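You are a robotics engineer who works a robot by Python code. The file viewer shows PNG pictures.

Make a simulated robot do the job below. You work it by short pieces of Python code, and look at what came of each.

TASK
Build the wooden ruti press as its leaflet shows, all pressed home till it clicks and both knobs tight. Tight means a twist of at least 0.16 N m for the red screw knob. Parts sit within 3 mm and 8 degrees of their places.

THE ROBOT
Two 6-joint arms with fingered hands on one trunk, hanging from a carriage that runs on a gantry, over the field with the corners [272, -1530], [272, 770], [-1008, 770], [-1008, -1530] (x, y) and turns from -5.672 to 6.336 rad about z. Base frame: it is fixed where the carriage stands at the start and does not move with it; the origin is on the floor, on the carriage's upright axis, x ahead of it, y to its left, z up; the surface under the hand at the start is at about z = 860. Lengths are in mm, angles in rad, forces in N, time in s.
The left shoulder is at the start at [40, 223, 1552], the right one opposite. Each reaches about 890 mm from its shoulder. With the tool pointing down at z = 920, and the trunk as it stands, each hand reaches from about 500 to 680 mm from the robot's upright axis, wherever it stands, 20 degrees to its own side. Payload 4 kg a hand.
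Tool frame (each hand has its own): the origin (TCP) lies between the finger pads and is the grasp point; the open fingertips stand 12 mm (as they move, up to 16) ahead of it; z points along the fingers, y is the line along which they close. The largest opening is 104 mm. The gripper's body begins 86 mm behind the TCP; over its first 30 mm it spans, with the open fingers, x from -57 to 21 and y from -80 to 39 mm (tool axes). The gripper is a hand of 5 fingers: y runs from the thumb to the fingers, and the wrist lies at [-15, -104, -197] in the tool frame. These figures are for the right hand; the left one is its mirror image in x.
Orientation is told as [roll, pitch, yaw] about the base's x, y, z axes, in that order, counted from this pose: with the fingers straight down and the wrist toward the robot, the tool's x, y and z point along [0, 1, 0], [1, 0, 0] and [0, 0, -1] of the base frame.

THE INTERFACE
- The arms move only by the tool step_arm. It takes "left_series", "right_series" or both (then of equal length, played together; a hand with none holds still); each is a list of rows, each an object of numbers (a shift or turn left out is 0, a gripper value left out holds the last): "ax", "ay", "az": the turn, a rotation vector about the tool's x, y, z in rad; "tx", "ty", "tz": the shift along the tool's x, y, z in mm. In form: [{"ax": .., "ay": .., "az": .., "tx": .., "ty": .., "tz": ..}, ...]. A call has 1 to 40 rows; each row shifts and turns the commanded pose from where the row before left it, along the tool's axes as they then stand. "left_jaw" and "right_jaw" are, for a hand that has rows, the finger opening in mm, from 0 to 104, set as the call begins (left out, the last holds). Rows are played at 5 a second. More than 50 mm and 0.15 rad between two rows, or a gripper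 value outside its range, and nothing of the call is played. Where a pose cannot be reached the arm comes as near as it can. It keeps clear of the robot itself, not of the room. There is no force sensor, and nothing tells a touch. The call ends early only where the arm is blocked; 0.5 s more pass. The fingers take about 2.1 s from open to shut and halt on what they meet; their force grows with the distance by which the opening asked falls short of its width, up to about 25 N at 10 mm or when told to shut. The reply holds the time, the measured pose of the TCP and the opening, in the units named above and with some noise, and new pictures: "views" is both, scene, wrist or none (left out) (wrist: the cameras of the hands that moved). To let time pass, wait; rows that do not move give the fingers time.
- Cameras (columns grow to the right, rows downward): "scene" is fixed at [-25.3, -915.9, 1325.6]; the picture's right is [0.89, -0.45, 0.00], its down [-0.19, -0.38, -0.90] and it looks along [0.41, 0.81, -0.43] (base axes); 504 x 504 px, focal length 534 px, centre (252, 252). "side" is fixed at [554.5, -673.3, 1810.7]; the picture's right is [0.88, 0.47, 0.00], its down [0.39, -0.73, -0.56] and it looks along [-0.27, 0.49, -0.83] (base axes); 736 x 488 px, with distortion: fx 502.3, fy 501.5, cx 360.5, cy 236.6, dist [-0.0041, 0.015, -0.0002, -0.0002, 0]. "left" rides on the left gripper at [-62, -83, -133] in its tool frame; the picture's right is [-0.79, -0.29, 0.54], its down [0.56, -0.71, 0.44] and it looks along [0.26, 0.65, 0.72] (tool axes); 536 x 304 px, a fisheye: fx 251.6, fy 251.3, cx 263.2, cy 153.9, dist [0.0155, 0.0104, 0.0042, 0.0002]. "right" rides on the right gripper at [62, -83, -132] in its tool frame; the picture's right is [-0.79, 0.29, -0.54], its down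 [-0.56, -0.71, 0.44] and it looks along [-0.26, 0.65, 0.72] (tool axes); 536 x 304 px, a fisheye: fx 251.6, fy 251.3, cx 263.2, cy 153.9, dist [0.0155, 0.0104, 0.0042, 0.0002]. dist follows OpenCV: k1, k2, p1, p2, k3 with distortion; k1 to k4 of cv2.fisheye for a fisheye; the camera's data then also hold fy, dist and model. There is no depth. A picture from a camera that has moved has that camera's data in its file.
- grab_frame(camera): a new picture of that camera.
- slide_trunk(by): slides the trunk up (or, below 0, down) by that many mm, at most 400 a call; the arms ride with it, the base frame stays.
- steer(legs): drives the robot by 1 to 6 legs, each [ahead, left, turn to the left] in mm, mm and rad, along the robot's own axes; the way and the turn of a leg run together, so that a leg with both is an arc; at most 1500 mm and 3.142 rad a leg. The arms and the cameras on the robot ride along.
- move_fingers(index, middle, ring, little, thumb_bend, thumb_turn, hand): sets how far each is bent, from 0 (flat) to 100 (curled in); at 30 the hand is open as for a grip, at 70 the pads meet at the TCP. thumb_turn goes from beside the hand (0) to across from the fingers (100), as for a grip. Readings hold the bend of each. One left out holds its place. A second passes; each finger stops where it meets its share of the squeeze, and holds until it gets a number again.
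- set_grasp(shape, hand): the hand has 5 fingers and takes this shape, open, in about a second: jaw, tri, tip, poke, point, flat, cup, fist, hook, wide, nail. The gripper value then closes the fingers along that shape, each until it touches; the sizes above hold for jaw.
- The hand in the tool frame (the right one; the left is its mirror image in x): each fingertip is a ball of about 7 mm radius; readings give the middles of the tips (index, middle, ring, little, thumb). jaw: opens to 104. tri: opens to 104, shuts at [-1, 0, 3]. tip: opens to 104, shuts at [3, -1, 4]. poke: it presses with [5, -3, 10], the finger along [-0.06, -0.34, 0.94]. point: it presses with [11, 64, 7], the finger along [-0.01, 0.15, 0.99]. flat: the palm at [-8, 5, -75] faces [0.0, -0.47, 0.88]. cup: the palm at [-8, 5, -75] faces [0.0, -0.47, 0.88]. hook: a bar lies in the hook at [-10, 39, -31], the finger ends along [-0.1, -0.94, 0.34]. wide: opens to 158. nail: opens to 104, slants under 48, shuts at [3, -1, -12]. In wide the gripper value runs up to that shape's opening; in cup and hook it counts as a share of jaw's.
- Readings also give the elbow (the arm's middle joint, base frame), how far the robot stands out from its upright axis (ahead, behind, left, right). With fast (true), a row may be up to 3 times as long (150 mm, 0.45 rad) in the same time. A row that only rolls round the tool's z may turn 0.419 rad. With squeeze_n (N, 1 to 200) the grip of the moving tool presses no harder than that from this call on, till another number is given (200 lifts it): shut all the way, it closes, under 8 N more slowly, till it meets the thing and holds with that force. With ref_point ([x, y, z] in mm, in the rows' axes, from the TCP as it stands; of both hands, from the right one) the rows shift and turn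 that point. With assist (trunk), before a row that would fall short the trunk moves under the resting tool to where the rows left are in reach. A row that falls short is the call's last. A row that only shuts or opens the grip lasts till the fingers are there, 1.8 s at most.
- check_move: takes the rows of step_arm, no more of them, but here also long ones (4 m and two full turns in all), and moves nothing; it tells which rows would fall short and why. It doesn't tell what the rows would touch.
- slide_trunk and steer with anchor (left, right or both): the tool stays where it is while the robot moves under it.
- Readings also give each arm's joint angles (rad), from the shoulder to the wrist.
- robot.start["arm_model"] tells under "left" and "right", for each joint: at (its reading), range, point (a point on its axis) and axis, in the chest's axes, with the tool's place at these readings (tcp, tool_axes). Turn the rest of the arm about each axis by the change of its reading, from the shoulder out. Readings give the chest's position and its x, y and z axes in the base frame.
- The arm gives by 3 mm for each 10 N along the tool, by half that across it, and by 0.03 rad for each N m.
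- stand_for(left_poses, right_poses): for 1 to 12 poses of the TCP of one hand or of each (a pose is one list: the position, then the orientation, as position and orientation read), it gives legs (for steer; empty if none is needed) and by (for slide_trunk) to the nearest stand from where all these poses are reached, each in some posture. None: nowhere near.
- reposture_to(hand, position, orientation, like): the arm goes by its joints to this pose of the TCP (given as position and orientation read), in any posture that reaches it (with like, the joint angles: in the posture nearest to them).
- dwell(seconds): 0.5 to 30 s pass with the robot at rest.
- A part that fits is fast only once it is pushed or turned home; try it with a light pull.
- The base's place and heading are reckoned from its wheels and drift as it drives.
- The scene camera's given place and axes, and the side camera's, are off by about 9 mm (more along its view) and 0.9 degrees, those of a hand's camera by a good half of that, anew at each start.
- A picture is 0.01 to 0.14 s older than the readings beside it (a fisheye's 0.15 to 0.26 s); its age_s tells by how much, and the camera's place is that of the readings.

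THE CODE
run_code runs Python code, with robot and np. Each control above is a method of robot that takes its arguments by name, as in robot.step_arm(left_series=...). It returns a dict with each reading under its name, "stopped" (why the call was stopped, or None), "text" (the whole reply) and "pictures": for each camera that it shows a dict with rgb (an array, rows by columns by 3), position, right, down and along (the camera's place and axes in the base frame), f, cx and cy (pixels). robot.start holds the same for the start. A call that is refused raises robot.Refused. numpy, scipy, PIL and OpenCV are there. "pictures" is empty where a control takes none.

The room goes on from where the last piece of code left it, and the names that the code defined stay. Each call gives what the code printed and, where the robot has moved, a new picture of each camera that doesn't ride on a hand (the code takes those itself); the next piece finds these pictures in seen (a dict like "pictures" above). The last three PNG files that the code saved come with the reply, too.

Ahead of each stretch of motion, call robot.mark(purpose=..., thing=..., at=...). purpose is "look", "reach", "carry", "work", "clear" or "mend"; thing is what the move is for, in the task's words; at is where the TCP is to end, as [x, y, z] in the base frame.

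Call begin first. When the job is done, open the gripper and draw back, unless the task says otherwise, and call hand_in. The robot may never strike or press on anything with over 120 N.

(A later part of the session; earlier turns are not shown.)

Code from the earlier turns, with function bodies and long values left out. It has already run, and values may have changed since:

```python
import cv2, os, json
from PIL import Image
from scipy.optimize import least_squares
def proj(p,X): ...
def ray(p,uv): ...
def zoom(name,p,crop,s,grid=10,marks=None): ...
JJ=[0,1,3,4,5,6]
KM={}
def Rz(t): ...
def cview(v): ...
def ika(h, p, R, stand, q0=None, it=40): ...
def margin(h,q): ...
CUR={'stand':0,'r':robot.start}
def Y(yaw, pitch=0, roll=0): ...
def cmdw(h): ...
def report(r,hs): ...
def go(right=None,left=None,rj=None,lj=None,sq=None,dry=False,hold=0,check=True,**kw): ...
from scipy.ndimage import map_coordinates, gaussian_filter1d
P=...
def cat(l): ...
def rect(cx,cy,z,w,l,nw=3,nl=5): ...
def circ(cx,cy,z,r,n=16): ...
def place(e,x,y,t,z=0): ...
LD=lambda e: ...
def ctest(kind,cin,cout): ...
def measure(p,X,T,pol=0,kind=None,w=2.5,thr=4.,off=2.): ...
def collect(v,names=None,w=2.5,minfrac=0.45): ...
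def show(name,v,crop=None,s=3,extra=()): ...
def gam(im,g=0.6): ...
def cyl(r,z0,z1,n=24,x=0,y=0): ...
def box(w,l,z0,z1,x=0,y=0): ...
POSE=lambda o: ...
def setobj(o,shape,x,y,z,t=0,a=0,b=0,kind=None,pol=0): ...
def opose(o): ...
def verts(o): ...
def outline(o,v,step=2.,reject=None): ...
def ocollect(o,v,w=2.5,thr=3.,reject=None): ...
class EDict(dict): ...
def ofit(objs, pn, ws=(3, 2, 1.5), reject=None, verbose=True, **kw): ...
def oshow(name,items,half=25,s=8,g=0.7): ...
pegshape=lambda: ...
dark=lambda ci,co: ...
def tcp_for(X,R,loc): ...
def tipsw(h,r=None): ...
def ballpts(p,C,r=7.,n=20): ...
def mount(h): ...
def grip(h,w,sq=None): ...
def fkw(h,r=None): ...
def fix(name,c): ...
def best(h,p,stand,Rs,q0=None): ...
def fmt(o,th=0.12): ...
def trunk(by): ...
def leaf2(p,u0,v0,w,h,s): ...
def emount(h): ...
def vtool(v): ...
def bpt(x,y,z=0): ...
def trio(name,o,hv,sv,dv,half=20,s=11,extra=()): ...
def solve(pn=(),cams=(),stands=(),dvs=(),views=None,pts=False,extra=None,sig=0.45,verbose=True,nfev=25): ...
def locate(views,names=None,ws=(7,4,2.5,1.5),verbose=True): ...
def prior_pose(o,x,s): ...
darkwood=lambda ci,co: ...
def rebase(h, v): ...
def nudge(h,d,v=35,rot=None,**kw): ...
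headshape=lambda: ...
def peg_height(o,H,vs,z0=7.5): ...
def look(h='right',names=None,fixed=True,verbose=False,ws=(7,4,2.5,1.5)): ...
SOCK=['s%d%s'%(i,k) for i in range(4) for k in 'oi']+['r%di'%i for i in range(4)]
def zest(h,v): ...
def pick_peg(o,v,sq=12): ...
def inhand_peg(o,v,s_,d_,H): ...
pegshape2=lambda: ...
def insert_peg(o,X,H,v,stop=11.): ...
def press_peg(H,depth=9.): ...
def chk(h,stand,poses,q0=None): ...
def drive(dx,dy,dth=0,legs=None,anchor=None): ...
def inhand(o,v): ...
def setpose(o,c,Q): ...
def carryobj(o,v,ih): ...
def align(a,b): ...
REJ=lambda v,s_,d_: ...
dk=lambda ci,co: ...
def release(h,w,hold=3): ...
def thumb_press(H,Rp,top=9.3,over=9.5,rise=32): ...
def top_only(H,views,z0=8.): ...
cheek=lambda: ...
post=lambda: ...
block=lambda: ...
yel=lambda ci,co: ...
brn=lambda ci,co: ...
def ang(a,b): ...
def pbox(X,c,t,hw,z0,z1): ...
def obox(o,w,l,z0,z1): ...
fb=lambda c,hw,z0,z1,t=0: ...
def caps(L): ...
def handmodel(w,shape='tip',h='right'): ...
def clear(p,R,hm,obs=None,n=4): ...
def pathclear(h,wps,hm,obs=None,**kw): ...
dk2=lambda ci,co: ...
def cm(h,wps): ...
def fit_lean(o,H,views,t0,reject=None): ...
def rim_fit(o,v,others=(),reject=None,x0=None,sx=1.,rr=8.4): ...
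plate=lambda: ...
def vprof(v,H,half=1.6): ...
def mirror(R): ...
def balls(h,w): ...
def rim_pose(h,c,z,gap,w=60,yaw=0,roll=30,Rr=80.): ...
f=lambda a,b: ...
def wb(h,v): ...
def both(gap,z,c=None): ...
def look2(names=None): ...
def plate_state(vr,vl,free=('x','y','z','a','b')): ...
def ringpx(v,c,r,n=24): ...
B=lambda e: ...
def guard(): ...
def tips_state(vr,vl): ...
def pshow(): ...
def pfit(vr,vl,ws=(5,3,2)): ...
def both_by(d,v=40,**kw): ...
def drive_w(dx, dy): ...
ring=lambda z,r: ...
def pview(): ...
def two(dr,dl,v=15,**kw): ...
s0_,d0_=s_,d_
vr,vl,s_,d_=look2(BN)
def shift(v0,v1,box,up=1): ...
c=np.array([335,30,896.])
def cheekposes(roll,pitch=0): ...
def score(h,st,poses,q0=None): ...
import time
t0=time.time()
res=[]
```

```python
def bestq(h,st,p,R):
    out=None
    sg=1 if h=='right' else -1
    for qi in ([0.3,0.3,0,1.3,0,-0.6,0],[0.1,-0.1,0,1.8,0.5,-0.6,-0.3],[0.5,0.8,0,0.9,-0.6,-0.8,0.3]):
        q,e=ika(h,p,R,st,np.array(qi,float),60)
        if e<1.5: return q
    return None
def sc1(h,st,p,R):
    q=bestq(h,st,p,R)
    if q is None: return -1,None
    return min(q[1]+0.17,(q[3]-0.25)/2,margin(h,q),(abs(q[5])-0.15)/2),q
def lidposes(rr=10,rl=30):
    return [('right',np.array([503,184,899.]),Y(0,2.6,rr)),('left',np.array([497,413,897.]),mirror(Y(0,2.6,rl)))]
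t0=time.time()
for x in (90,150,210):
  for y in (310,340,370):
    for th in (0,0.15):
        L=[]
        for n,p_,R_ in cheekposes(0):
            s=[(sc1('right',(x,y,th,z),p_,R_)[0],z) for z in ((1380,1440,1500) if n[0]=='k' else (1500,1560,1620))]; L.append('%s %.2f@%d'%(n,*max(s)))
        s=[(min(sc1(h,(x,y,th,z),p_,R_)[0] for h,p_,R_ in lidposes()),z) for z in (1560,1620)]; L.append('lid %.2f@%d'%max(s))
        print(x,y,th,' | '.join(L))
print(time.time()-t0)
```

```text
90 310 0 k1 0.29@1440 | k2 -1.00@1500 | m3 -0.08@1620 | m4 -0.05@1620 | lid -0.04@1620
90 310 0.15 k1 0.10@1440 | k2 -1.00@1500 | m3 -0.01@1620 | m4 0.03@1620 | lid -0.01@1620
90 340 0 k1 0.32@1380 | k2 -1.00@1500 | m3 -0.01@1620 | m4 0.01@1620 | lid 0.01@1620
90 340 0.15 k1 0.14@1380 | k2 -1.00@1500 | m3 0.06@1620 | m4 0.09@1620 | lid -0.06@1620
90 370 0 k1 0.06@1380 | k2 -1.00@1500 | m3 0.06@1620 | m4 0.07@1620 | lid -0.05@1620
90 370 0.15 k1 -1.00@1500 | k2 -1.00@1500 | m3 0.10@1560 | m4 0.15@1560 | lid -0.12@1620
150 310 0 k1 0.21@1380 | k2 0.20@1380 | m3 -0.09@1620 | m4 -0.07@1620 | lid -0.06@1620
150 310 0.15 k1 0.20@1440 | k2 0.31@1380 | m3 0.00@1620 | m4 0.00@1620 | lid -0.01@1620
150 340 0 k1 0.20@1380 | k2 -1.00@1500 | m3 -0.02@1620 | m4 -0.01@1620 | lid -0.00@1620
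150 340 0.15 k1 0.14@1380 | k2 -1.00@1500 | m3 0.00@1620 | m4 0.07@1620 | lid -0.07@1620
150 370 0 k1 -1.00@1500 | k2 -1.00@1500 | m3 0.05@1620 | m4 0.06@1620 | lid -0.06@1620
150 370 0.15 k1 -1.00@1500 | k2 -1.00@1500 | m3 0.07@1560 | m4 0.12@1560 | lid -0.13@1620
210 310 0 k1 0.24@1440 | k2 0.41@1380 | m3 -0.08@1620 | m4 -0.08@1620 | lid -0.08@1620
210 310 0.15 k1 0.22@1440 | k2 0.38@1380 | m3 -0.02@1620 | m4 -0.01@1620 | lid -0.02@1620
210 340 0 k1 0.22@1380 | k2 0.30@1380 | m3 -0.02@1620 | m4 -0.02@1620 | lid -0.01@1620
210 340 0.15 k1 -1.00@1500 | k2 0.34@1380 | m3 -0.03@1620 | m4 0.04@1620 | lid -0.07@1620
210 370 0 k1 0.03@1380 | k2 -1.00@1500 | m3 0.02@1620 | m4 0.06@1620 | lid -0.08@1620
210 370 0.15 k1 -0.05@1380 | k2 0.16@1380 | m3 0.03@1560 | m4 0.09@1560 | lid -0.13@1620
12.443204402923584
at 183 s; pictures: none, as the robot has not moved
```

```python
CP={n:(p_,R_) for n,p_,R_ in cheekposes(8)}
def sq_(h,st,p,R):
    s,q=sc1(h,st,p,R); return '%.2f %s'%(s,None if q is None else q[JJ].round(2))
for z in (1622,1580,1540): print('k1 S0',z,sq_('right',(-26,34,0,z),*CP['k1']))
for st in ((150,345,0),(120,345,0),(170,335,0)):
    for z in (1622,1560):
        print(st,z,'m3',sq_('right',(*st,z),*CP['m3']),'m4',sq_('right',(*st,z),*CP['m4']),'lid',[sq_(h,(*st,z),p_,R_) for h,p_,R_ in lidposes()])
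for st in ((170,200,0),(170,120,0),(170,40,0),(220,120,0),(220,40,0),(220,180,0.2)):
    print(st,[ (z,sq_('right',(*st,z),*CP['k2'])) for z in (1622,1560,1500)])
```

```text
k1 S0 1622 0.21 [ 0.15  0.44  0.82  1.17 -0.57 -0.82]
k1 S0 1580 0.24 [ 0.    0.48  1.13  0.99 -0.63 -0.53]
k1 S0 1540 0.27 [-0.08  0.53  1.33  0.9  -0.68 -0.34]
(150, 345, 0) 1622 m3 0.06 [-0.57 -0.11  1.56  0.21 -0.36 -0.22] m4 0.07 [-0.35 -0.1   1.44  0.13 -0.44 -0.12] lid ['0.01 [-0.19 -0.16  1.26  0.06 -0.47 -0.06]', '-0.01 [-0.16 -0.18  1.21  0.62 -0.51 -0.36]']
(150, 345, 0) 1560 m3 0.03 [-0.67 -0.14  1.83  0.15 -0.52 -0.18] m4 0.04 [-0.44 -0.13  1.71  0.09 -0.63 -0.1 ] lid ['-0.03 [-0.28 -0.2   1.56  0.02 -0.68 -0.06]', '-0.07 [-0.27 -0.24  1.51  0.43 -0.68 -0.21]']
(120, 345, 0) 1622 m3 0.06 [-0.5  -0.11  1.53  0.18 -0.39 -0.18] m4 0.07 [-0.28 -0.1   1.38  0.12 -0.46 -0.1 ] lid ['0.02 [-0.11 -0.15  1.18  0.05 -0.47 -0.04]', '-0.01 [-0.07 -0.18  1.12  0.61 -0.5  -0.34]']
(120, 345, 0) 1560 m3 0.03 [-0.6  -0.14  1.8   0.13 -0.57 -0.15] m4 0.05 [-0.36 -0.12  1.66  0.08 -0.66 -0.08] lid ['-0.02 [-0.2  -0.19  1.49  0.01 -0.69 -0.04]', '-0.06 [-0.19 -0.23  1.44  0.42 -0.68 -0.17]']
(170, 335, 0) 1622 m3 0.04 [-0.61 -0.13  1.57  0.22 -0.33 -0.25] m4 0.04 [-0.4  -0.13  1.47  0.12 -0.42 -0.13] lid ['-0.01 [-0.24 -0.18  1.29  0.04 -0.45 -0.07]', '0.01 [-0.21 -0.16  1.26  0.65 -0.52 -0.38]']
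(170, 335, 0) 1560 m3 -0.00 [-0.72 -0.17  1.84  0.16 -0.49 -0.23] m4 0.01 [-0.49 -0.16  1.74  0.08 -0.61 -0.12] lid ['-0.06 [-0.34 -0.23  1.59  0.   -0.66 -0.08]', '-0.05 [-0.33 -0.22  1.56  0.46 -0.68 -0.23]']
(170, 200, 0) [(1622, '-1.00 None'), (1560, '-1.00 None'), (1500, '0.10 [ 0.61  0.56  0.44  1.21 -1.14 -1.44]')]
(170, 120, 0) [(1622, '-1.00 None'), (1560, '0.12 [ 0.52  0.42  0.49  1.17 -1.   -1.41]'), (1500, '0.41 [ 0.27  0.49  1.07  1.11 -1.12 -1.03]')]
(170, 40, 0) [(1622, '-1.00 None'), (1560, '0.36 [ 0.28  0.31  0.96  0.97 -0.99 -1.07]'), (1500, '0.48 [ 0.17  0.36  1.29  0.93 -1.12 -0.85]')]
(220, 120, 0) [(1622, '-1.00 None'), (1560, '0.35 [ 0.2   0.48  0.96  1.2  -1.02 -1.19]'), (1500, '0.46 [ 0.07  0.56  1.29  1.18 -1.08 -0.95]')]
(220, 40, 0) [(1622, '0.25 [ 0.27  0.3   0.74  1.11 -0.87 -1.31]'), (1560, '0.42 [ 0.09  0.35  1.21  0.99 -0.99 -0.99]'), (1500, '0.47 [-0.    0.41  1.48  0.96 -1.09 -0.79]')]
(220, 180, 0.2) [(1622, '-1.00 None'), (1560, '0.27 [ 0.06  0.73  0.78  1.64 -0.95 -1.4 ]'), (1500, '0.35 [-0.2   0.88  1.19  1.69 -0.86 -1.11]')]
at 183 s; pictures: none, as the robot has not moved
```

```python
c1,Q1=opose('k1'); Rk=Y(np.degrees(P['k1.t']),0,8); Tk=tcp_for(c1+[0,0,28],Rk,[-1,0,4.5])
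cr,Cr=cmdw('right'); cl,Cl=cmdw('left')
wr=[(cr+[0,-5,55],Cr,90,25),(np.array([400,-200,1020.]),Y(2,0,16),260,70),(np.array([392,-405,1012.]),Rk,260,25),(Tk+[0,-2,62],Rk,120)]
wl=[(cl+[0,5,55],Cl,90,25),(np.array([340,120,1070.]),mirror(Y(0,2.6,30)),120)]
hmT=handmodel(104,'tri'); print(pathclear('right',wr,handmodel(60,'tip')), clear(Tk+[0,-2,62],Rk,hmT), clear(Tk,Rk,handmodel(36,'tri'),n=6))
robot.mark(purpose='reach',thing='yellow cheek',at=Tk.round().tolist())
go(right=wr,left=wl)
report(robot.set_grasp(shape='tri',hand='right'),['right'])
hv,sv,dv=look('right',SOCK)
ofit({'k1':[hv,sv,dv]},['k1.x','k1.y','k1.t'])
trio('a.png','k1',hv,sv,dv,half=30,s=8); show('b.png',hv,None,2);
print('scene rim',shift(s0_,sv,(195,212,212,228)),shift(s0_,sv,(210,222,230,232)),'ref peg',shift(s0_,sv,(212,230,228,240)))
```

```text
{'base': (-0.1, 0), 'o1': (34.9, 45), 'mat': (43.8, 0), 'k1': (53.5, 59), 'g': (64.2, 59)} {'o1': 54.6, 'g': 64.1, 'k1': 64.2, 'o2': 65.1} {'k1': 8.7, 'g': 10.1, 'pin2': 34.6, 'o1': 35.1, 'mat': 38.0, 'rest2': 46.2}
NOT PLAYED left hand would fall short: row 9, 10, 11, 12, 13, 14, 15 (row 9: the arm would meet the robot's body; short by 17.0 mm and 0.017 rad; the last pose is in reach with the trunk moved by -150.0 mm; with assist the robot looks for a place from which the rows are in reach)
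left fingertips at the last pose, as now bent (base frame): [[370.0, 113.0, 1067.0], [336.0, 154.0, 1104.0], [333.0, 172.0, 1103.0], [329.0, 189.0, 1101.0], [294.0, 118.0, 1068.0]]
right fingertips at the last pose, as now bent (base frame): [[424.0, -416.0, 979.0], [389.0, -443.0, 1027.0], [387.0, -460.0, 1033.0], [385.0, -477.0, 1038.0], [349.0, -427.0, 979.0]]
Traceback (most recent call last):
  File "code128", line 7, in <module>
    go(right=wr,left=wl)
    ~~^^^^^^^^^^^^^^^^^^
  File "code12", line 57, in go
    if not okmove(c): print('NOT PLAYED',c['text']); raise RuntimeError('check')
                                                     ^^^^^^^^^^^^^^^^^^^^^^^^^^^
RuntimeError: check
at 183 s; pictures: scene, side
```

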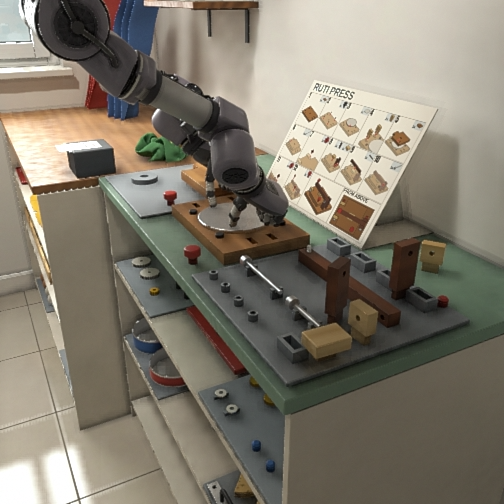

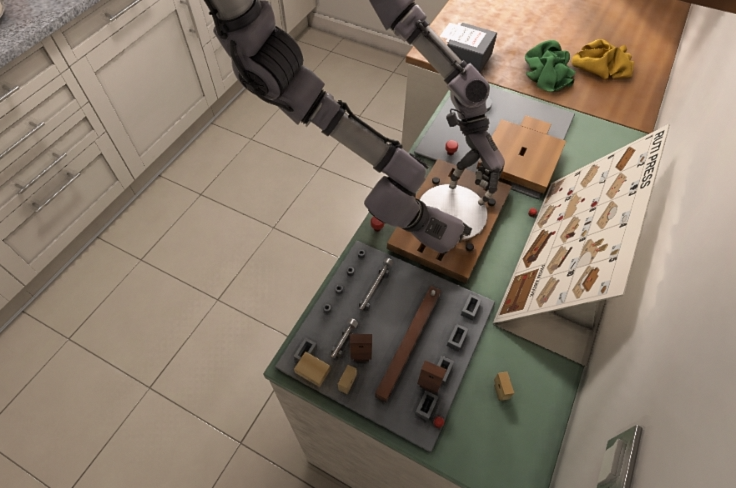

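```python
wl=[(cl+[0,5,55],Cl,90,25),(np.array([345,190,1060.]),mirror(Y(0,2.6,30)),120)]
go(right=wr,left=wl)
report(robot.set_grasp(shape='tri',hand='right'),['right'])
hv,sv,dv=look('right',SOCK)
ofit({'k1':[hv,sv,dv]},['k1.x','k1.y','k1.t'])
trio('a.png','k1',hv,sv,dv,half=30,s=8); show('b.png',hv,None,2);
print('scene rim',shift(s0_,sv,(195,212,212,228)),shift(s0_,sv,(210,222,230,232)),'ref peg',shift(s0_,sv,(212,230,228,240)))
```

```text
r t=186.5 pos [ 390.7 -427.1  981.4] err [-0.7 -0.8 -0.5] roterr [-0.05  0.23  0.13] w 60.6 chest 1622
l t=186.5 pos [ 343.6  190.  1058.7] err [-1.4 -0.  -1.3] roterr [ 0.15 -0.25 -0.08] w 61.6 chest 1622
r t=187.4 pos [ 390.5 -426.9  981.3] err [-0.9 -0.6 -0.6] roterr [-0.05  0.23  0.13] w 92.6 chest 1622
R77 edges 130 tool [ 391.6 -425.7  982.9] err [-0.   0.6  1. ] rot [-0.04  0.27  0.16] DV [0.4 1.1 0.5]
n 78 med px 0.09 k1.x=391.5(0.081) k1.y=-424.9(0.097) k1.t=0.0492(0.0073)
{'k1@R77': 39, 'k1@S77': 36, 'k1@D77': 0}
scene rim [ 0.13 -0.05  0.75 15.04] [ 0.07 -0.18  0.82  1.  ] ref peg [ 0.02  0.03  0.97 -0.21]
at 188 s; pictures: scene, side, a.png, b.png
```

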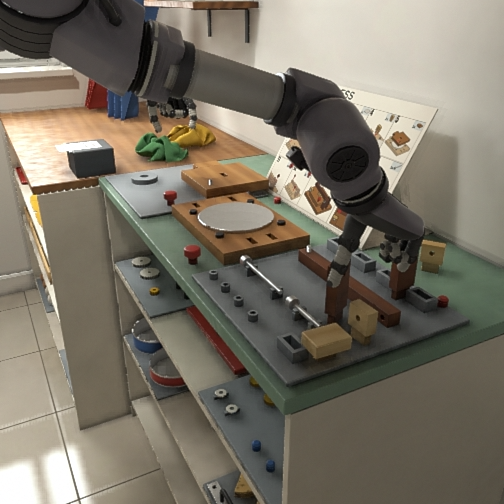

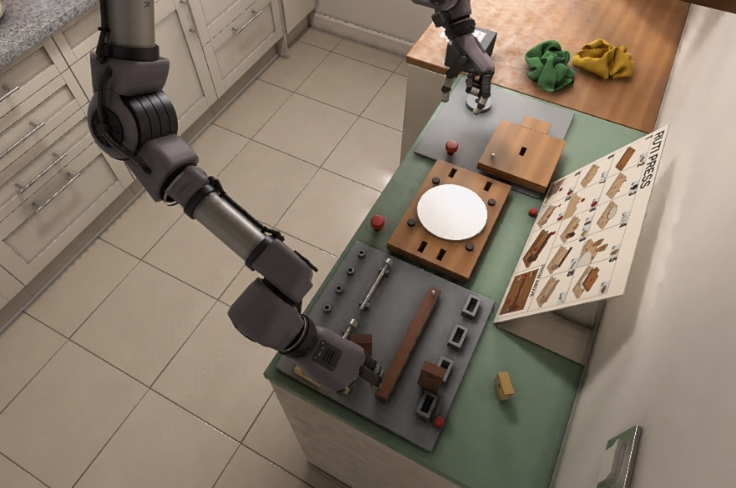

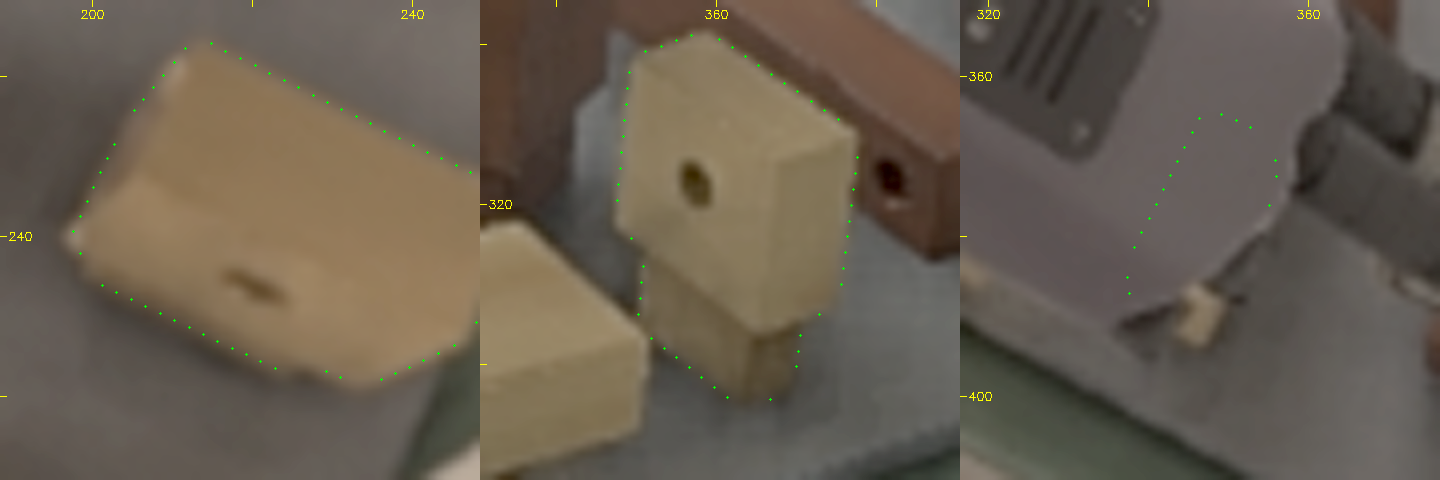

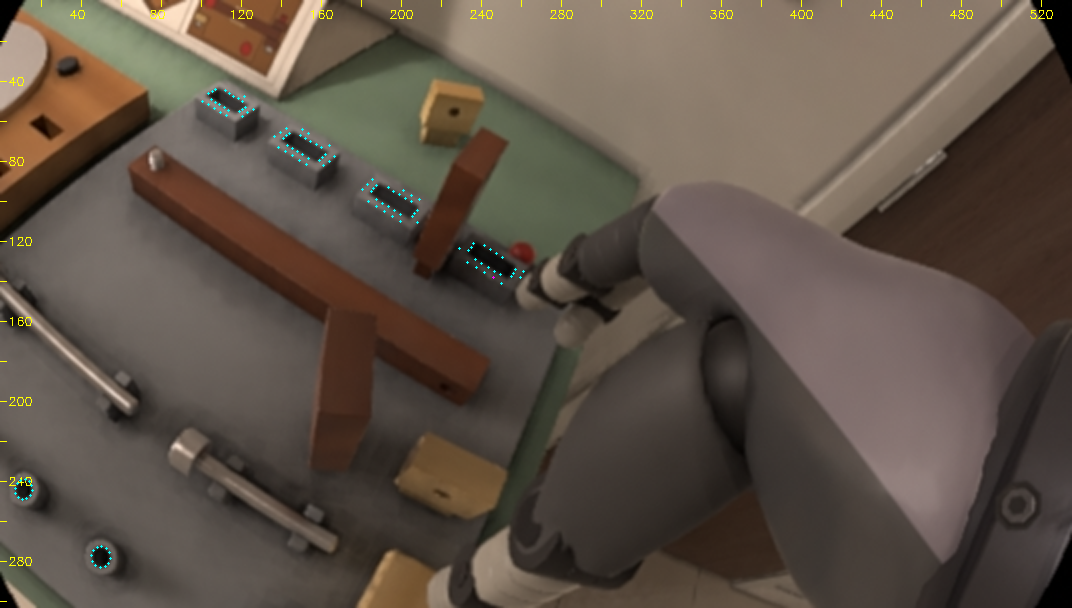

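```python
def onplane(p,uv,X0,n):
    d=ray(p,np.array(uv,float)); d=np.asarray(d).ravel()[-3:]; return p['position']+d*((np.asarray(X0)-p['position'])@n)/(d@n)
def darkspot(v,uv,r=5):
    im=cview(v)['rgb'].astype(float).mean(2); u,w=int(round(uv[0])),int(round(uv[1])); A=im[w-r:w+r+1,u-r:u+r+1]; bg=np.median(np.r_[A[0],A[-1],A[:,0],A[:,-1]]); m=np.clip((bg-A)/(bg-A.min())-0.25,0,0.4)
    yy,xx=np.mgrid[-r:r+1,-r:r+1]; return np.array([u+(m*xx).sum()/m.sum(),w+(m*yy).sum()/m.sum()])
c1,Q1=opose('k1')
for v,uv in ((sv,(357.3,317.3)),(hv,(220.5,246.3))):
    X=onplane(cview(v),darkspot(v,uv),c1-8.8*Q1[:,0],Q1[:,0]); print(v,'hole local',((X-c1)@Q1).round(1))
ofit({'q':[sv,dv]},['q.x','q.y','q.z'],ws=(2,1.5)); 
rebase('right',hv)
Rk=Y(np.degrees(P['k1.t']),0,8); Tk=tcp_for(c1+[0,0,28],Rk,[-1,0,4.5])
go(right=[(Tk+[0,-1,30],Rk,45,10),(Tk,Rk,45)],rj=34)
hv,sv,dv=look('right',SOCK)
p_,R_=vtool(hv); print('cheek grip point in tool',((c1+[0,0,28]-p_)@R_).round(1),CUR['r']['right_fingertips'])
trio('a.png','k1',hv,sv,dv,half=45,s=6)
```

```text
S77 hole local [-8.8  0.3 19.8]
R77 hole local [-8.8  0.6 17.5]
n 158 med px 0.38 q.x=411.3(0.17) q.y=33.3(0.34) q.z=895.1(0.26)
{'q@S77': 55, 'q@D77': 100}
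r t=190.3 pos [ 391.6 -426.   919. ] err [ 0.1 -1.5 -0.9] roterr [-0.05  0.23  0.32] w 33.9 chest 1622
R78 edges 117 tool [ 391.4 -423.2  918.6] err [ 0.1  0.8 -1.3] rot [-0.01  0.25  0.36] DV [-0.6  1.1 -0.1]
cheek grip point in tool [-2.1 -0.   3. ] [[8.6, 24.1, 4.8], [-9.9, 23.3, 3.7], [-26.6, -7.0, -54.9], [-41.6, -10.7, -62.0], [0.7, -24.8, 3.1]]
at 190 s; pictures: scene, side, a.png
```

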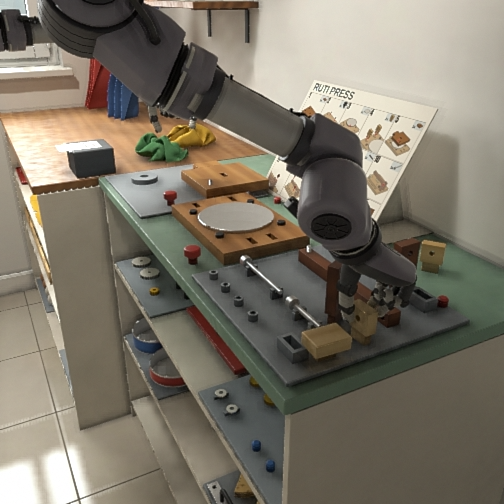

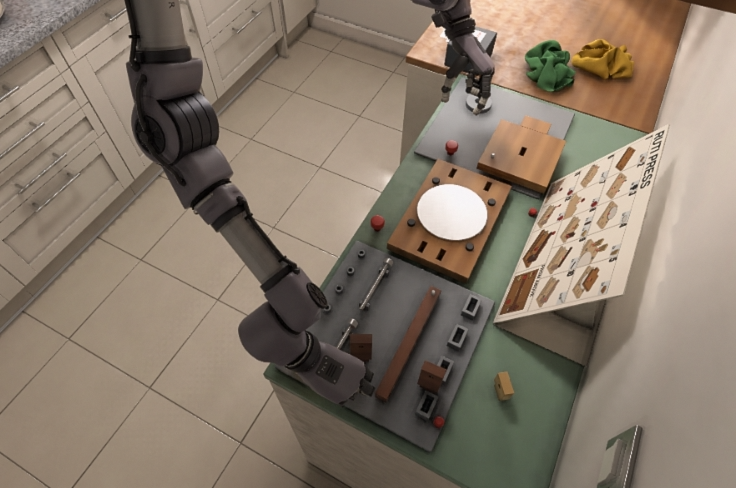

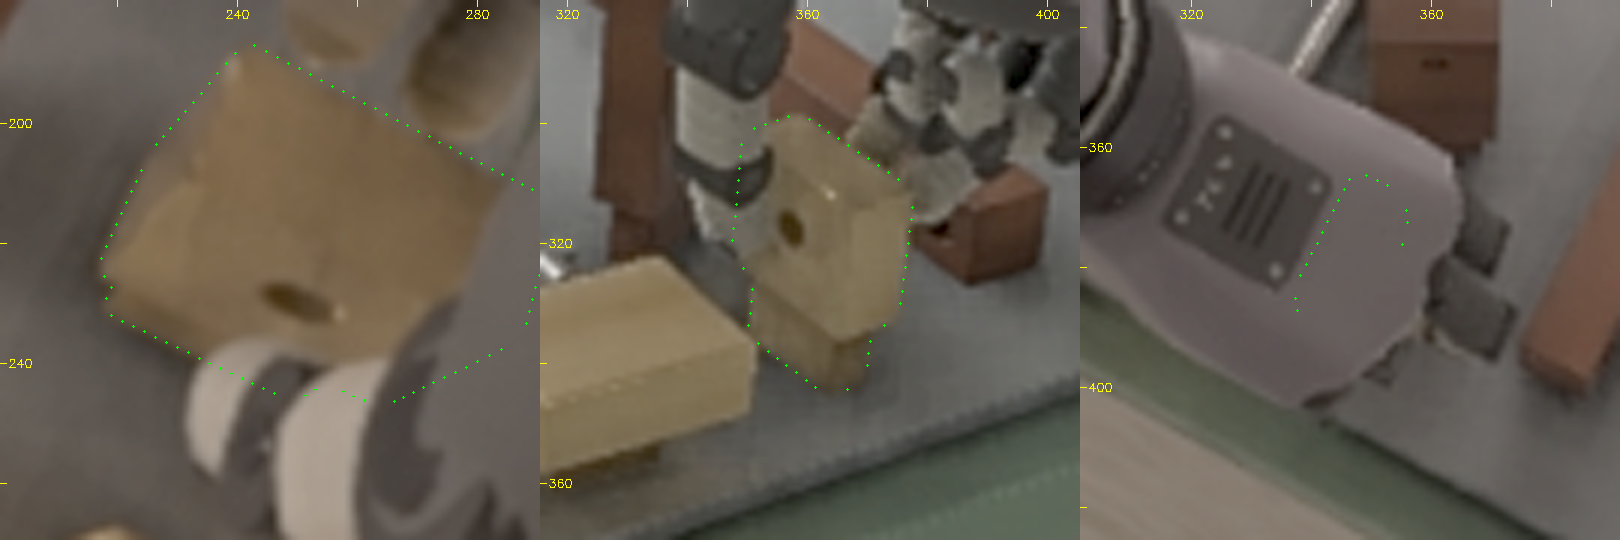

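```python
grip('right',0,15); print(CUR['r']['right_fingertips'])
ih=inhand('k1',hv)
robot.mark(purpose='carry',thing='yellow cheek',at=bpt(45,115,32).round().tolist())
c,C=cmdw('right'); go(right=[(c+[0,-2,112],C,110)])
hv,sv,dv=look('right',SOCK)
carryobj('k1',hv,ih)
thumbrej=lambda q:(q[1]>222 and q[0]>228) or q[0]>272 or (q[0]>245 and q[1]<205)
ofit({'k1':[hv,sv]},['k1.'+k for k in 'xyztab'],ws=(4,3,2),reject={hv:thumbrej})
def ihprint(o,v):
    ih=inhand(o,v); print('in hand',ih[0].round(1),'pose',opose(o)[0].round(1),np.degrees([P[o+'.t'],P[o+'.a'],P[o+'.b']]).round(1)); return ih
ih=ihprint('k1',hv); print(CUR['r']['right_fingertips'])
trio('a.png','k1',hv,sv,dv,half=45,s=6)
```

```text
r t=191.6 pos [ 390.3 -423.9  918.6] err [-1.   0.2 -1.3] roterr [-0.05  0.23  0.32] w 13.3 chest 1622
[[6.8, 13.1, 3.8], [-10.1, 11.5, 4.1], [-26.6, -7.5, -57.4], [-41.8, -9.2, -63.0], [0.1, -16.0, 2.5]]
r t=193.4 pos [ 391.8 -427.6 1032.4] err [ 0.5 -1.5  0.5] roterr [-0.16  0.22  0.32] w 11.9 chest 1622
R79 edges 135 tool [ 391.9 -427.1 1030.2] err [ 0.7 -0.9 -1.8] rot [-0.22  0.25  0.33] DV [ 0.1 -0.8 -0.5]
n 75 med px 0.16 k1.x=389.8(0.13) k1.y=-427.7(0.097) k1.z=1000.5(0.23) k1.t=0.0513(0.01) k1.a=-0.00156(0.0058) k1.b=0.0114(0.0051)
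{'k1@R79': 28, 'k1@S79': 41}
in hand [-4.5 -2.1 29.3] pose [ 389.8 -427.7 1000.5] [ 2.9 -0.1  0.7]
[[7.0, 13.1, 3.6], [-10.1, 11.5, 4.1], [-27.4, -5.4, -66.6], [-42.5, -8.4, -70.0], [0.0, -14.4, 2.8]]
at 193 s; pictures: scene, side, a.png
```

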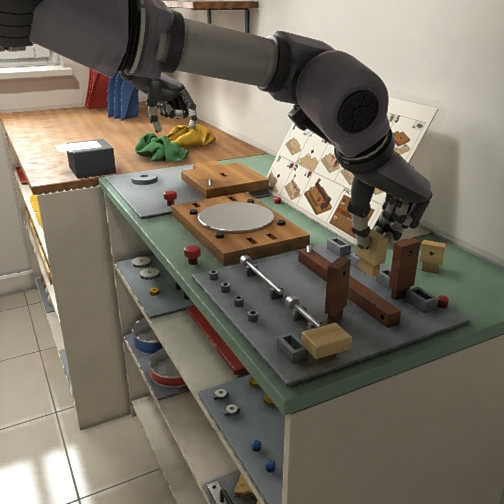

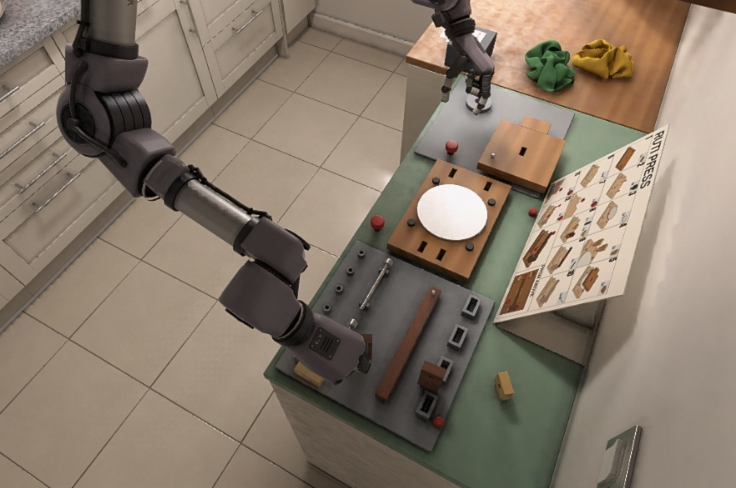

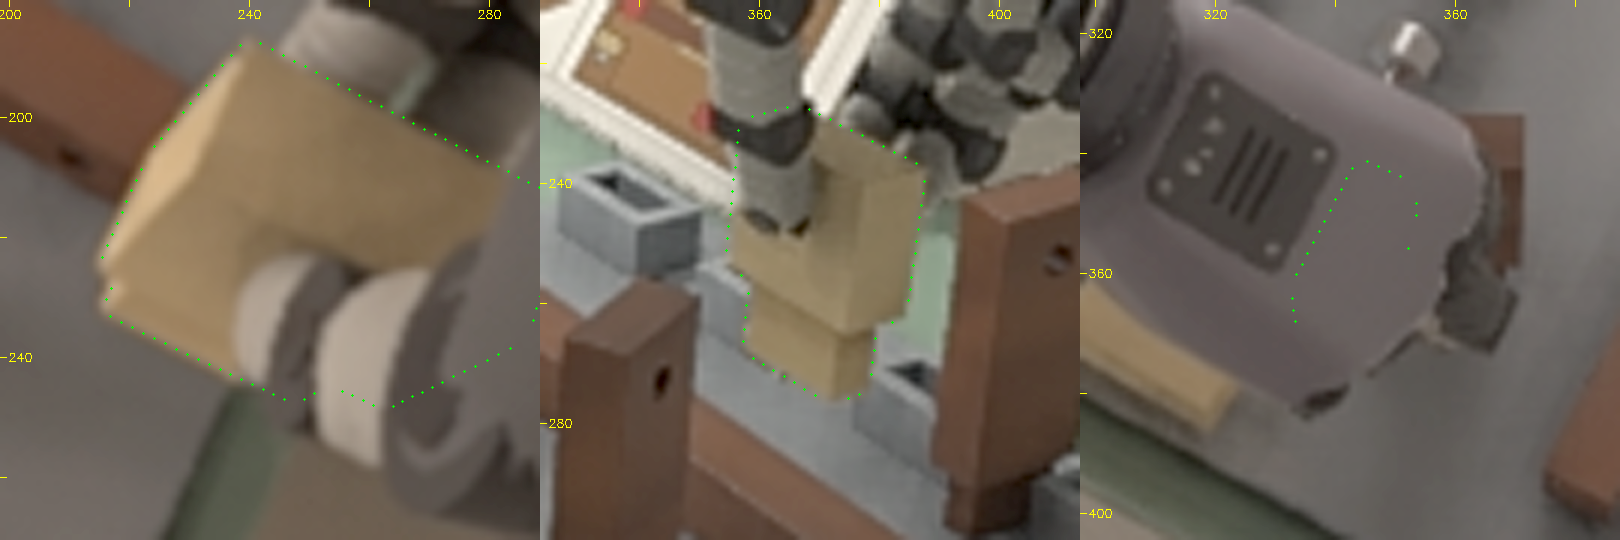

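```python
def tool_for(ih,c,Q): R=Q@ih[1].T; return np.asarray(c,float)-R@ih[0],R
x0,y0,_=CUR['r']['robot x, y, heading']
drive(120-x0,341-y0)
Qb=Rz(P['bt']); T_,R_=tool_for(ih,bpt(45,115,20+9),Qb)
go(right=[(T_+[15,-45,45],R_,200,35),(T_,R_,70)])
BN=['base','m1','m2','m3','m4','lid','lidm','tongue']
hv,sv,dv=look('right',BN)
carryobj('k1',hv,ih); ih0=ih
ofit({'k1':[hv,sv,dv]},['k1.'+k for k in 'xyztab'],ws=(3,2),reject={hv:thumbrej})
ih=ihprint('k1',hv); print('target',bpt(45,115).round(1))
trio('a.png','k1',hv,sv,dv,half=45,s=6); show('b.png',hv,None,2);
```

```text
r t=195.8 pos [ 537.4 -116.9 1030.9] err [ 0.2 -0.5  0.1] roterr [-0.08  0.11  0.16] w 11.9 chest 1623
l t=195.8 pos [ 492.3  501.4 1057.9] err [-0.5 -0.2 -0.4] roterr [ 0.1  -0.13  0.1 ] w 61.6 chest 1623
carriage [119.9, 340.6, -0.003]
r t=199.3 pos [458.8 144.1 944.7] err [-0.2 -1.5 -1.2] roterr [ 0.02 -0.01 -0.06] w 11.5 chest 1623
R80 edges 85 tool [458.6 146.2 945.2] err [-0.7 -0.7 -0.7] rot [ 0.08  0.13 -0.03] DV [ 0.   0.1 -0.2]
n 48 med px 0.08 k1.x=456.9(0.29) k1.y=145.7(0.11) k1.z=913.9(0.59) k1.t=-0.0347(0.015) k1.a=-0.00274(0.0074) k1.b=0.0134(0.013)
{'k1@R80': 31, 'k1@S80': 10, 'k1@D80': 1}
in hand [-4.8 -1.8 30.9] pose [456.9 145.7 913.9] [-2.  -0.2  0.8]
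target [457.2 145.2 887.2]
at 199 s; pictures: scene, side, a.png, b.png
```

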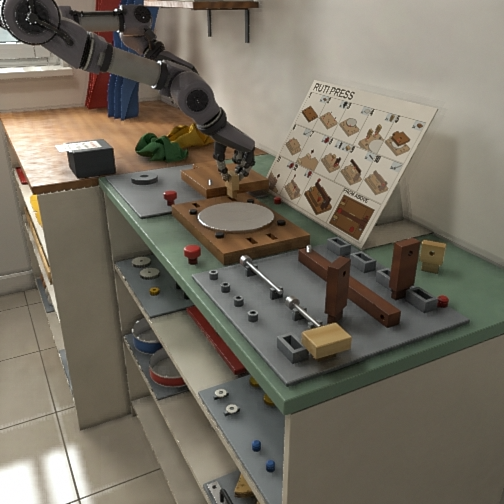

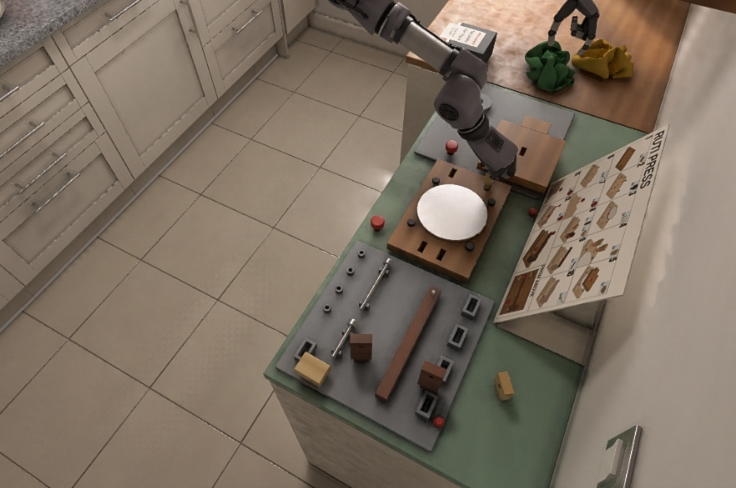

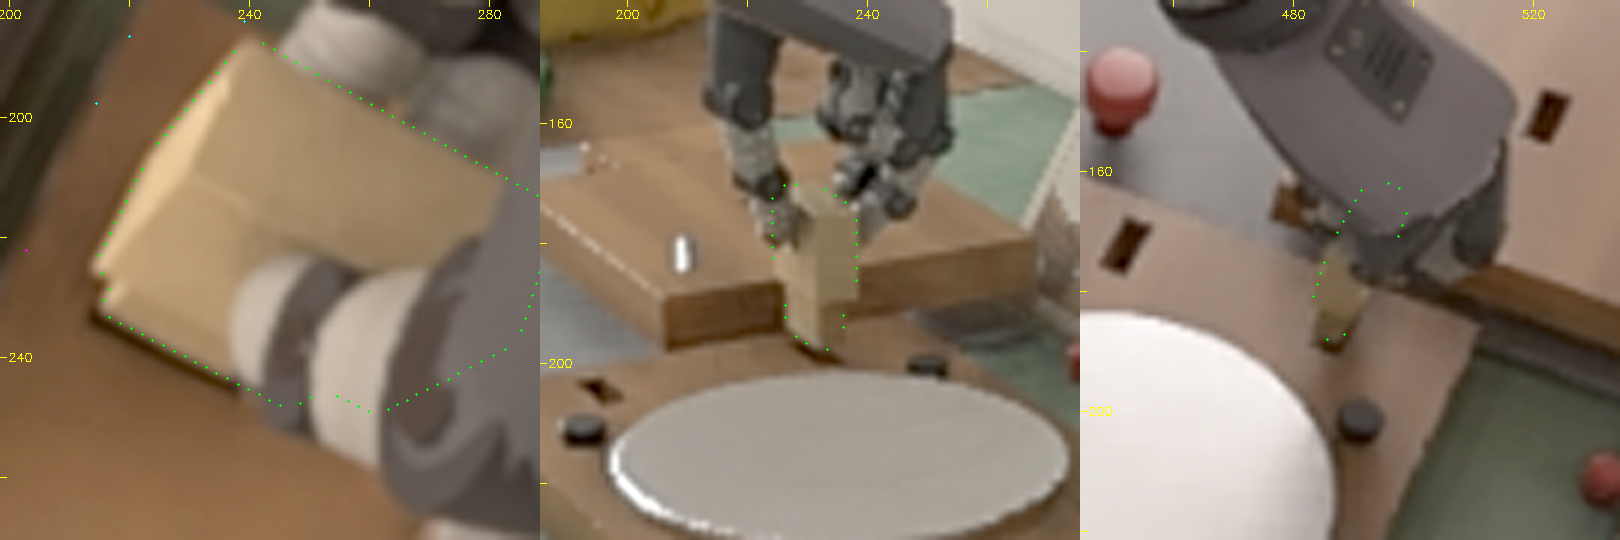

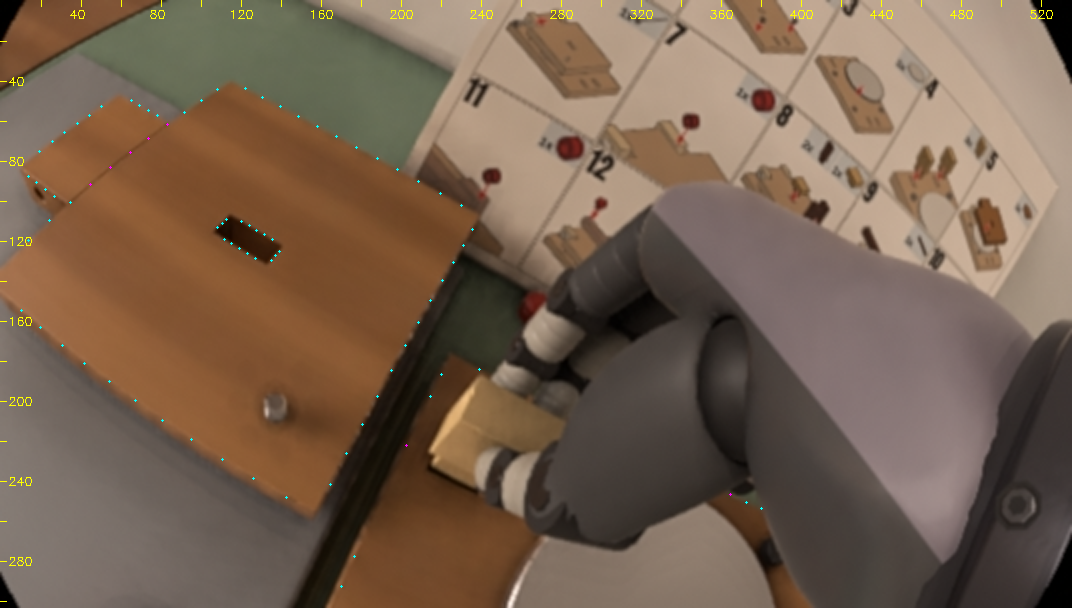

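```python
def wire(o):
    L=[]
    for V in verts(o):
        if len(V)==8:
            for i,j in ((0,1),(2,3),(4,5),(6,7),(0,2),(1,3),(4,6),(5,7),(0,4),(1,5),(2,6),(3,7)): L.append(np.linspace(V[i],V[j],12))
    return np.vstack(L)
def mort(x,y): return B(rect(x,y,0,P['mw'],P['ml'],10,20))[0]
def draw(v,crop,s,sets,g=0.7):
    p=cview(v); im=gam(zoom(None,p,crop,s,grid=10),g)
    for X,col in sets:
        for a in proj(p,np.atleast_2d(X)): cv2.circle(im,(int(round((a[0]-crop[0]+.5)*s-.5)),int(round((a[1]-crop[1]+.5)*s-.5))),1,col,-1)
    return im
G,Mg,Cy=(0,255,0),(255,0,255),(0,255,255)
w1=wire('k1'); carryobj('k1',hv,ih0); w0=wire('k1'); print(opose('k1')[0].round(1),np.degrees([P['k1.t'],P['k1.a'],P['k1.b']]).round(1))
Image.fromarray(np.hstack([draw(hv,(205,180,285,255),11,[(w0,G),(mort(45,115),Mg)]),draw(hv,(205,180,285,255),11,[(w1,G),(mort(45,115),Mg)])])).save('a.png')
Image.fromarray(np.hstack([draw(sv,(215,165,250,205),20,[(w0,G),(mort(45,115),Mg)]),draw(dv,(472,160,507,200),20,[(w0,G),(mort(45,115),Mg)])])).save('b.png')
```

```text
[456.7 145.8 915.6] [0.1 0.1 0.1]
at 199 s; pictures: a.png, b.png
```

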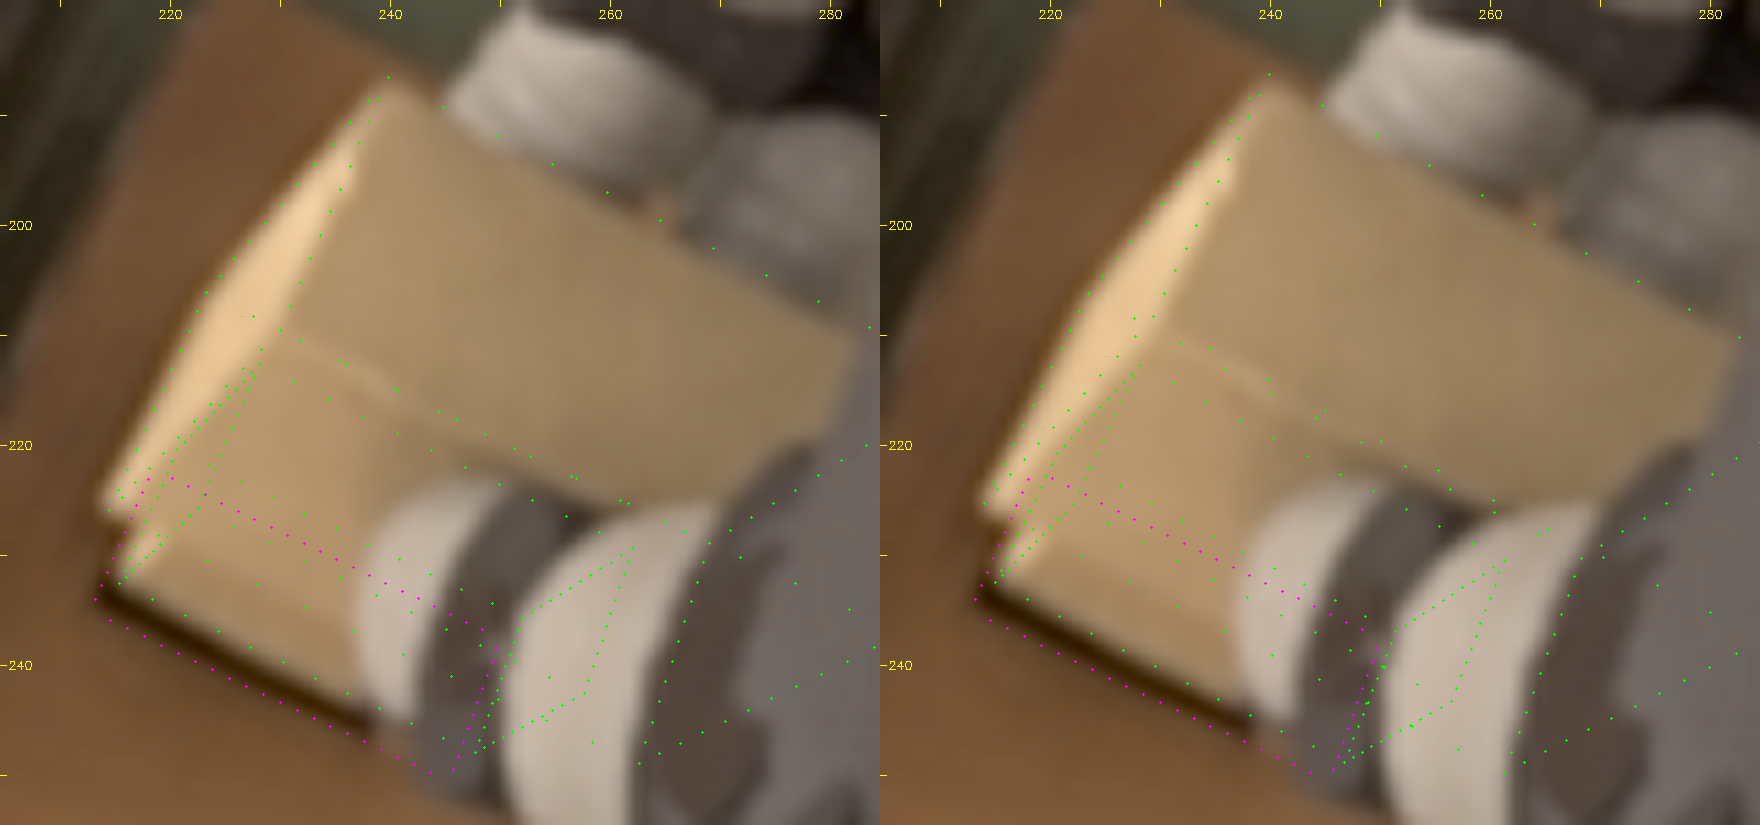

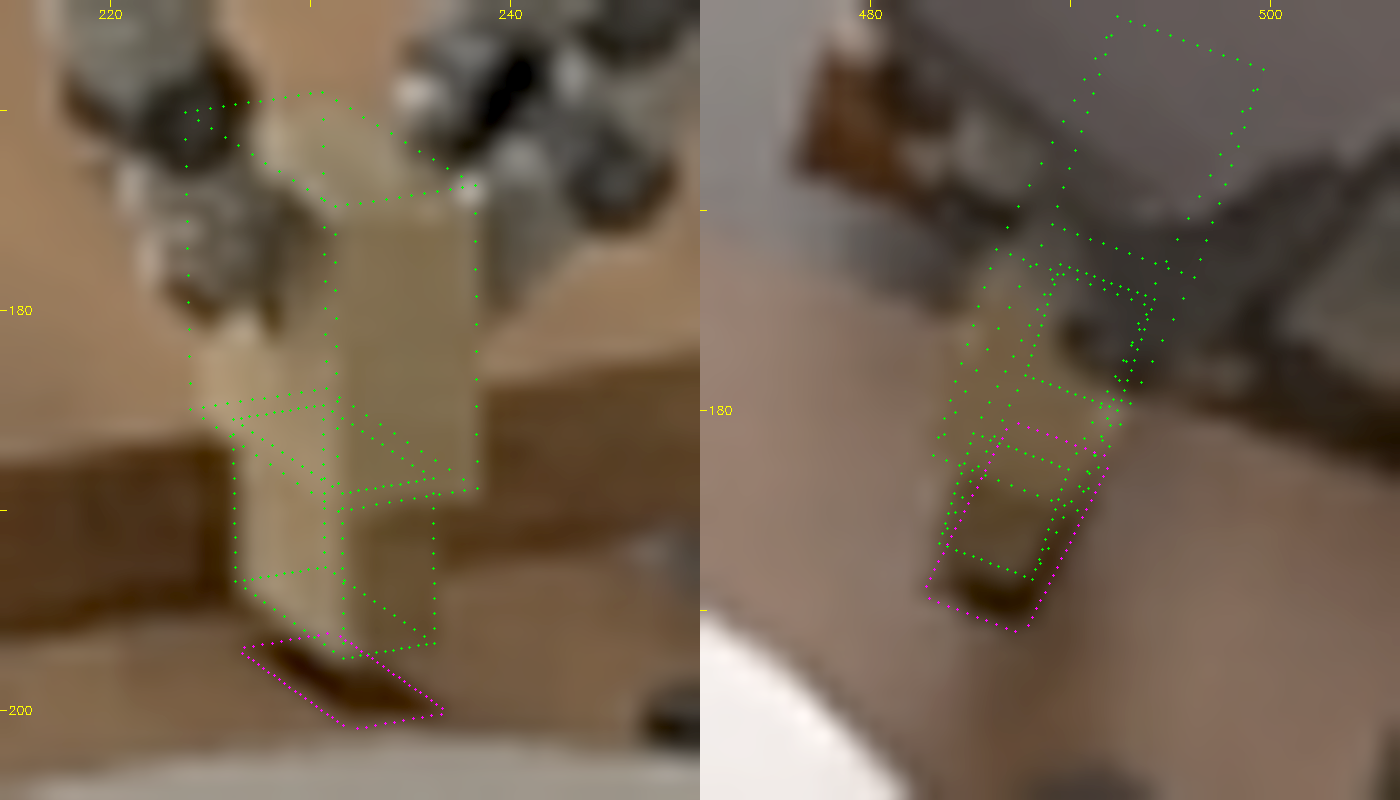

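```python
ih=ih0; c,Q=opose('k1'); d=bpt(45,115)-c
h0_=hv
cc,CC=cmdw('right')
go(right=[(cc+[d[0],d[1],-4],CC,15,2),(cc+[d[0],d[1],-16],CC,15)])
hv,sv,dv=look('right',BN,fixed=False)
sh=shift(h0_,hv,(218,190,240,222)); ez=vtool(hv)[0][2]-cmdw('right')[0][2]; print('in-hand shift',sh,'ez',ez)
if np.abs(sh[:2]).max()<1.2 and ez<1.8:
    robot.mark(purpose='work',thing='yellow cheek',at=(cc+[d[0],d[1],d[2]]).round().tolist())
    go(right=[(cc+[d[0],d[1],d[2]-8],CC,16)],sq=25)
    hv,sv,dv=look('right',BN); print('in-hand shift',shift(h0_,hv,(218,190,240,222)))
    setpose('k1',bpt(45,115),Qb)
    Image.fromarray(np.hstack([draw(hv,(205,180,285,255),10,[(wire('k1'),G)])[:750],draw(sv,(215,175,250,205),25,[(wire('k1'),G)])])).save('a.png')
```

```text
r t=200.9 pos [462.5 145.7 935.8] err [ 2.7 -0.6  5.9] roterr [ 0.14 -0.06 -0.01] w 12.5 chest 1622
R81 edges 82 tool [461.3 144.9 935.4] err [ 1.7 -1.   5.5] rot [ 0.13 -0.19 -0.08] DV [-0.2 -0.3 -0.6]
in-hand shift [-0.02  0.07  1.02  1.  ] ez 5.482073422856843
at 201 s; pictures: scene, side
```

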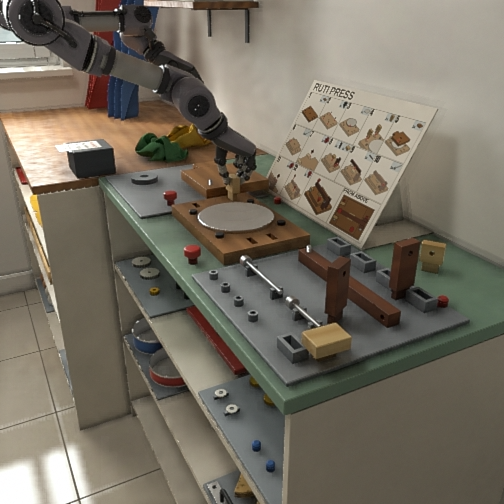

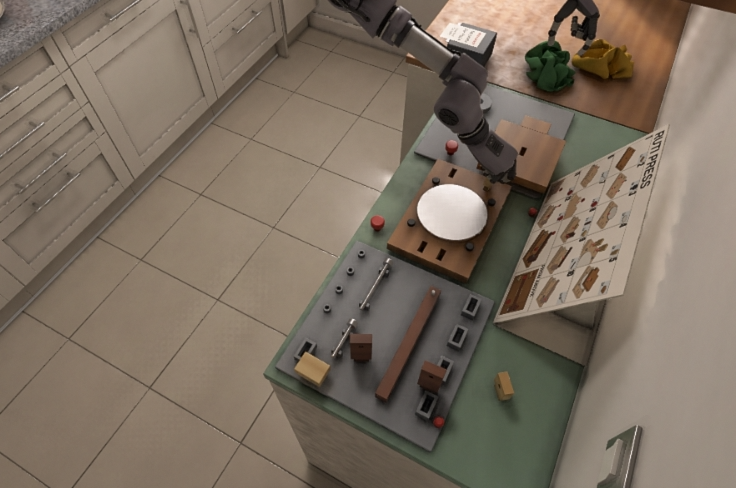

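```python
fix(sv,'scene'); fix(dv,'side')
carryobj('k1',hv,ih0); w0=wire('k1'); print(opose('k1')[0].round(1),np.degrees([P['k1.t'],P['k1.a'],P['k1.b']]).round(1))
Image.fromarray(np.hstack([draw(hv,(205,200,260,255),15,[(w0,G),(mort(45,115),Mg)]),draw(hv,(205,200,260,255),15,[])])).save('a.png')
Image.fromarray(np.hstack([draw(sv,(215,175,250,205),20,[(w0,G),(mort(45,115),Mg)]),draw(dv,(472,170,507,200),20,[(w0,G),(mort(45,115),Mg)])])).save('b.png')
```

```text
[459.6 144.5 905.7] [ 0.   0.1 -0.2]
at 201 s; pictures: a.png, b.png
```

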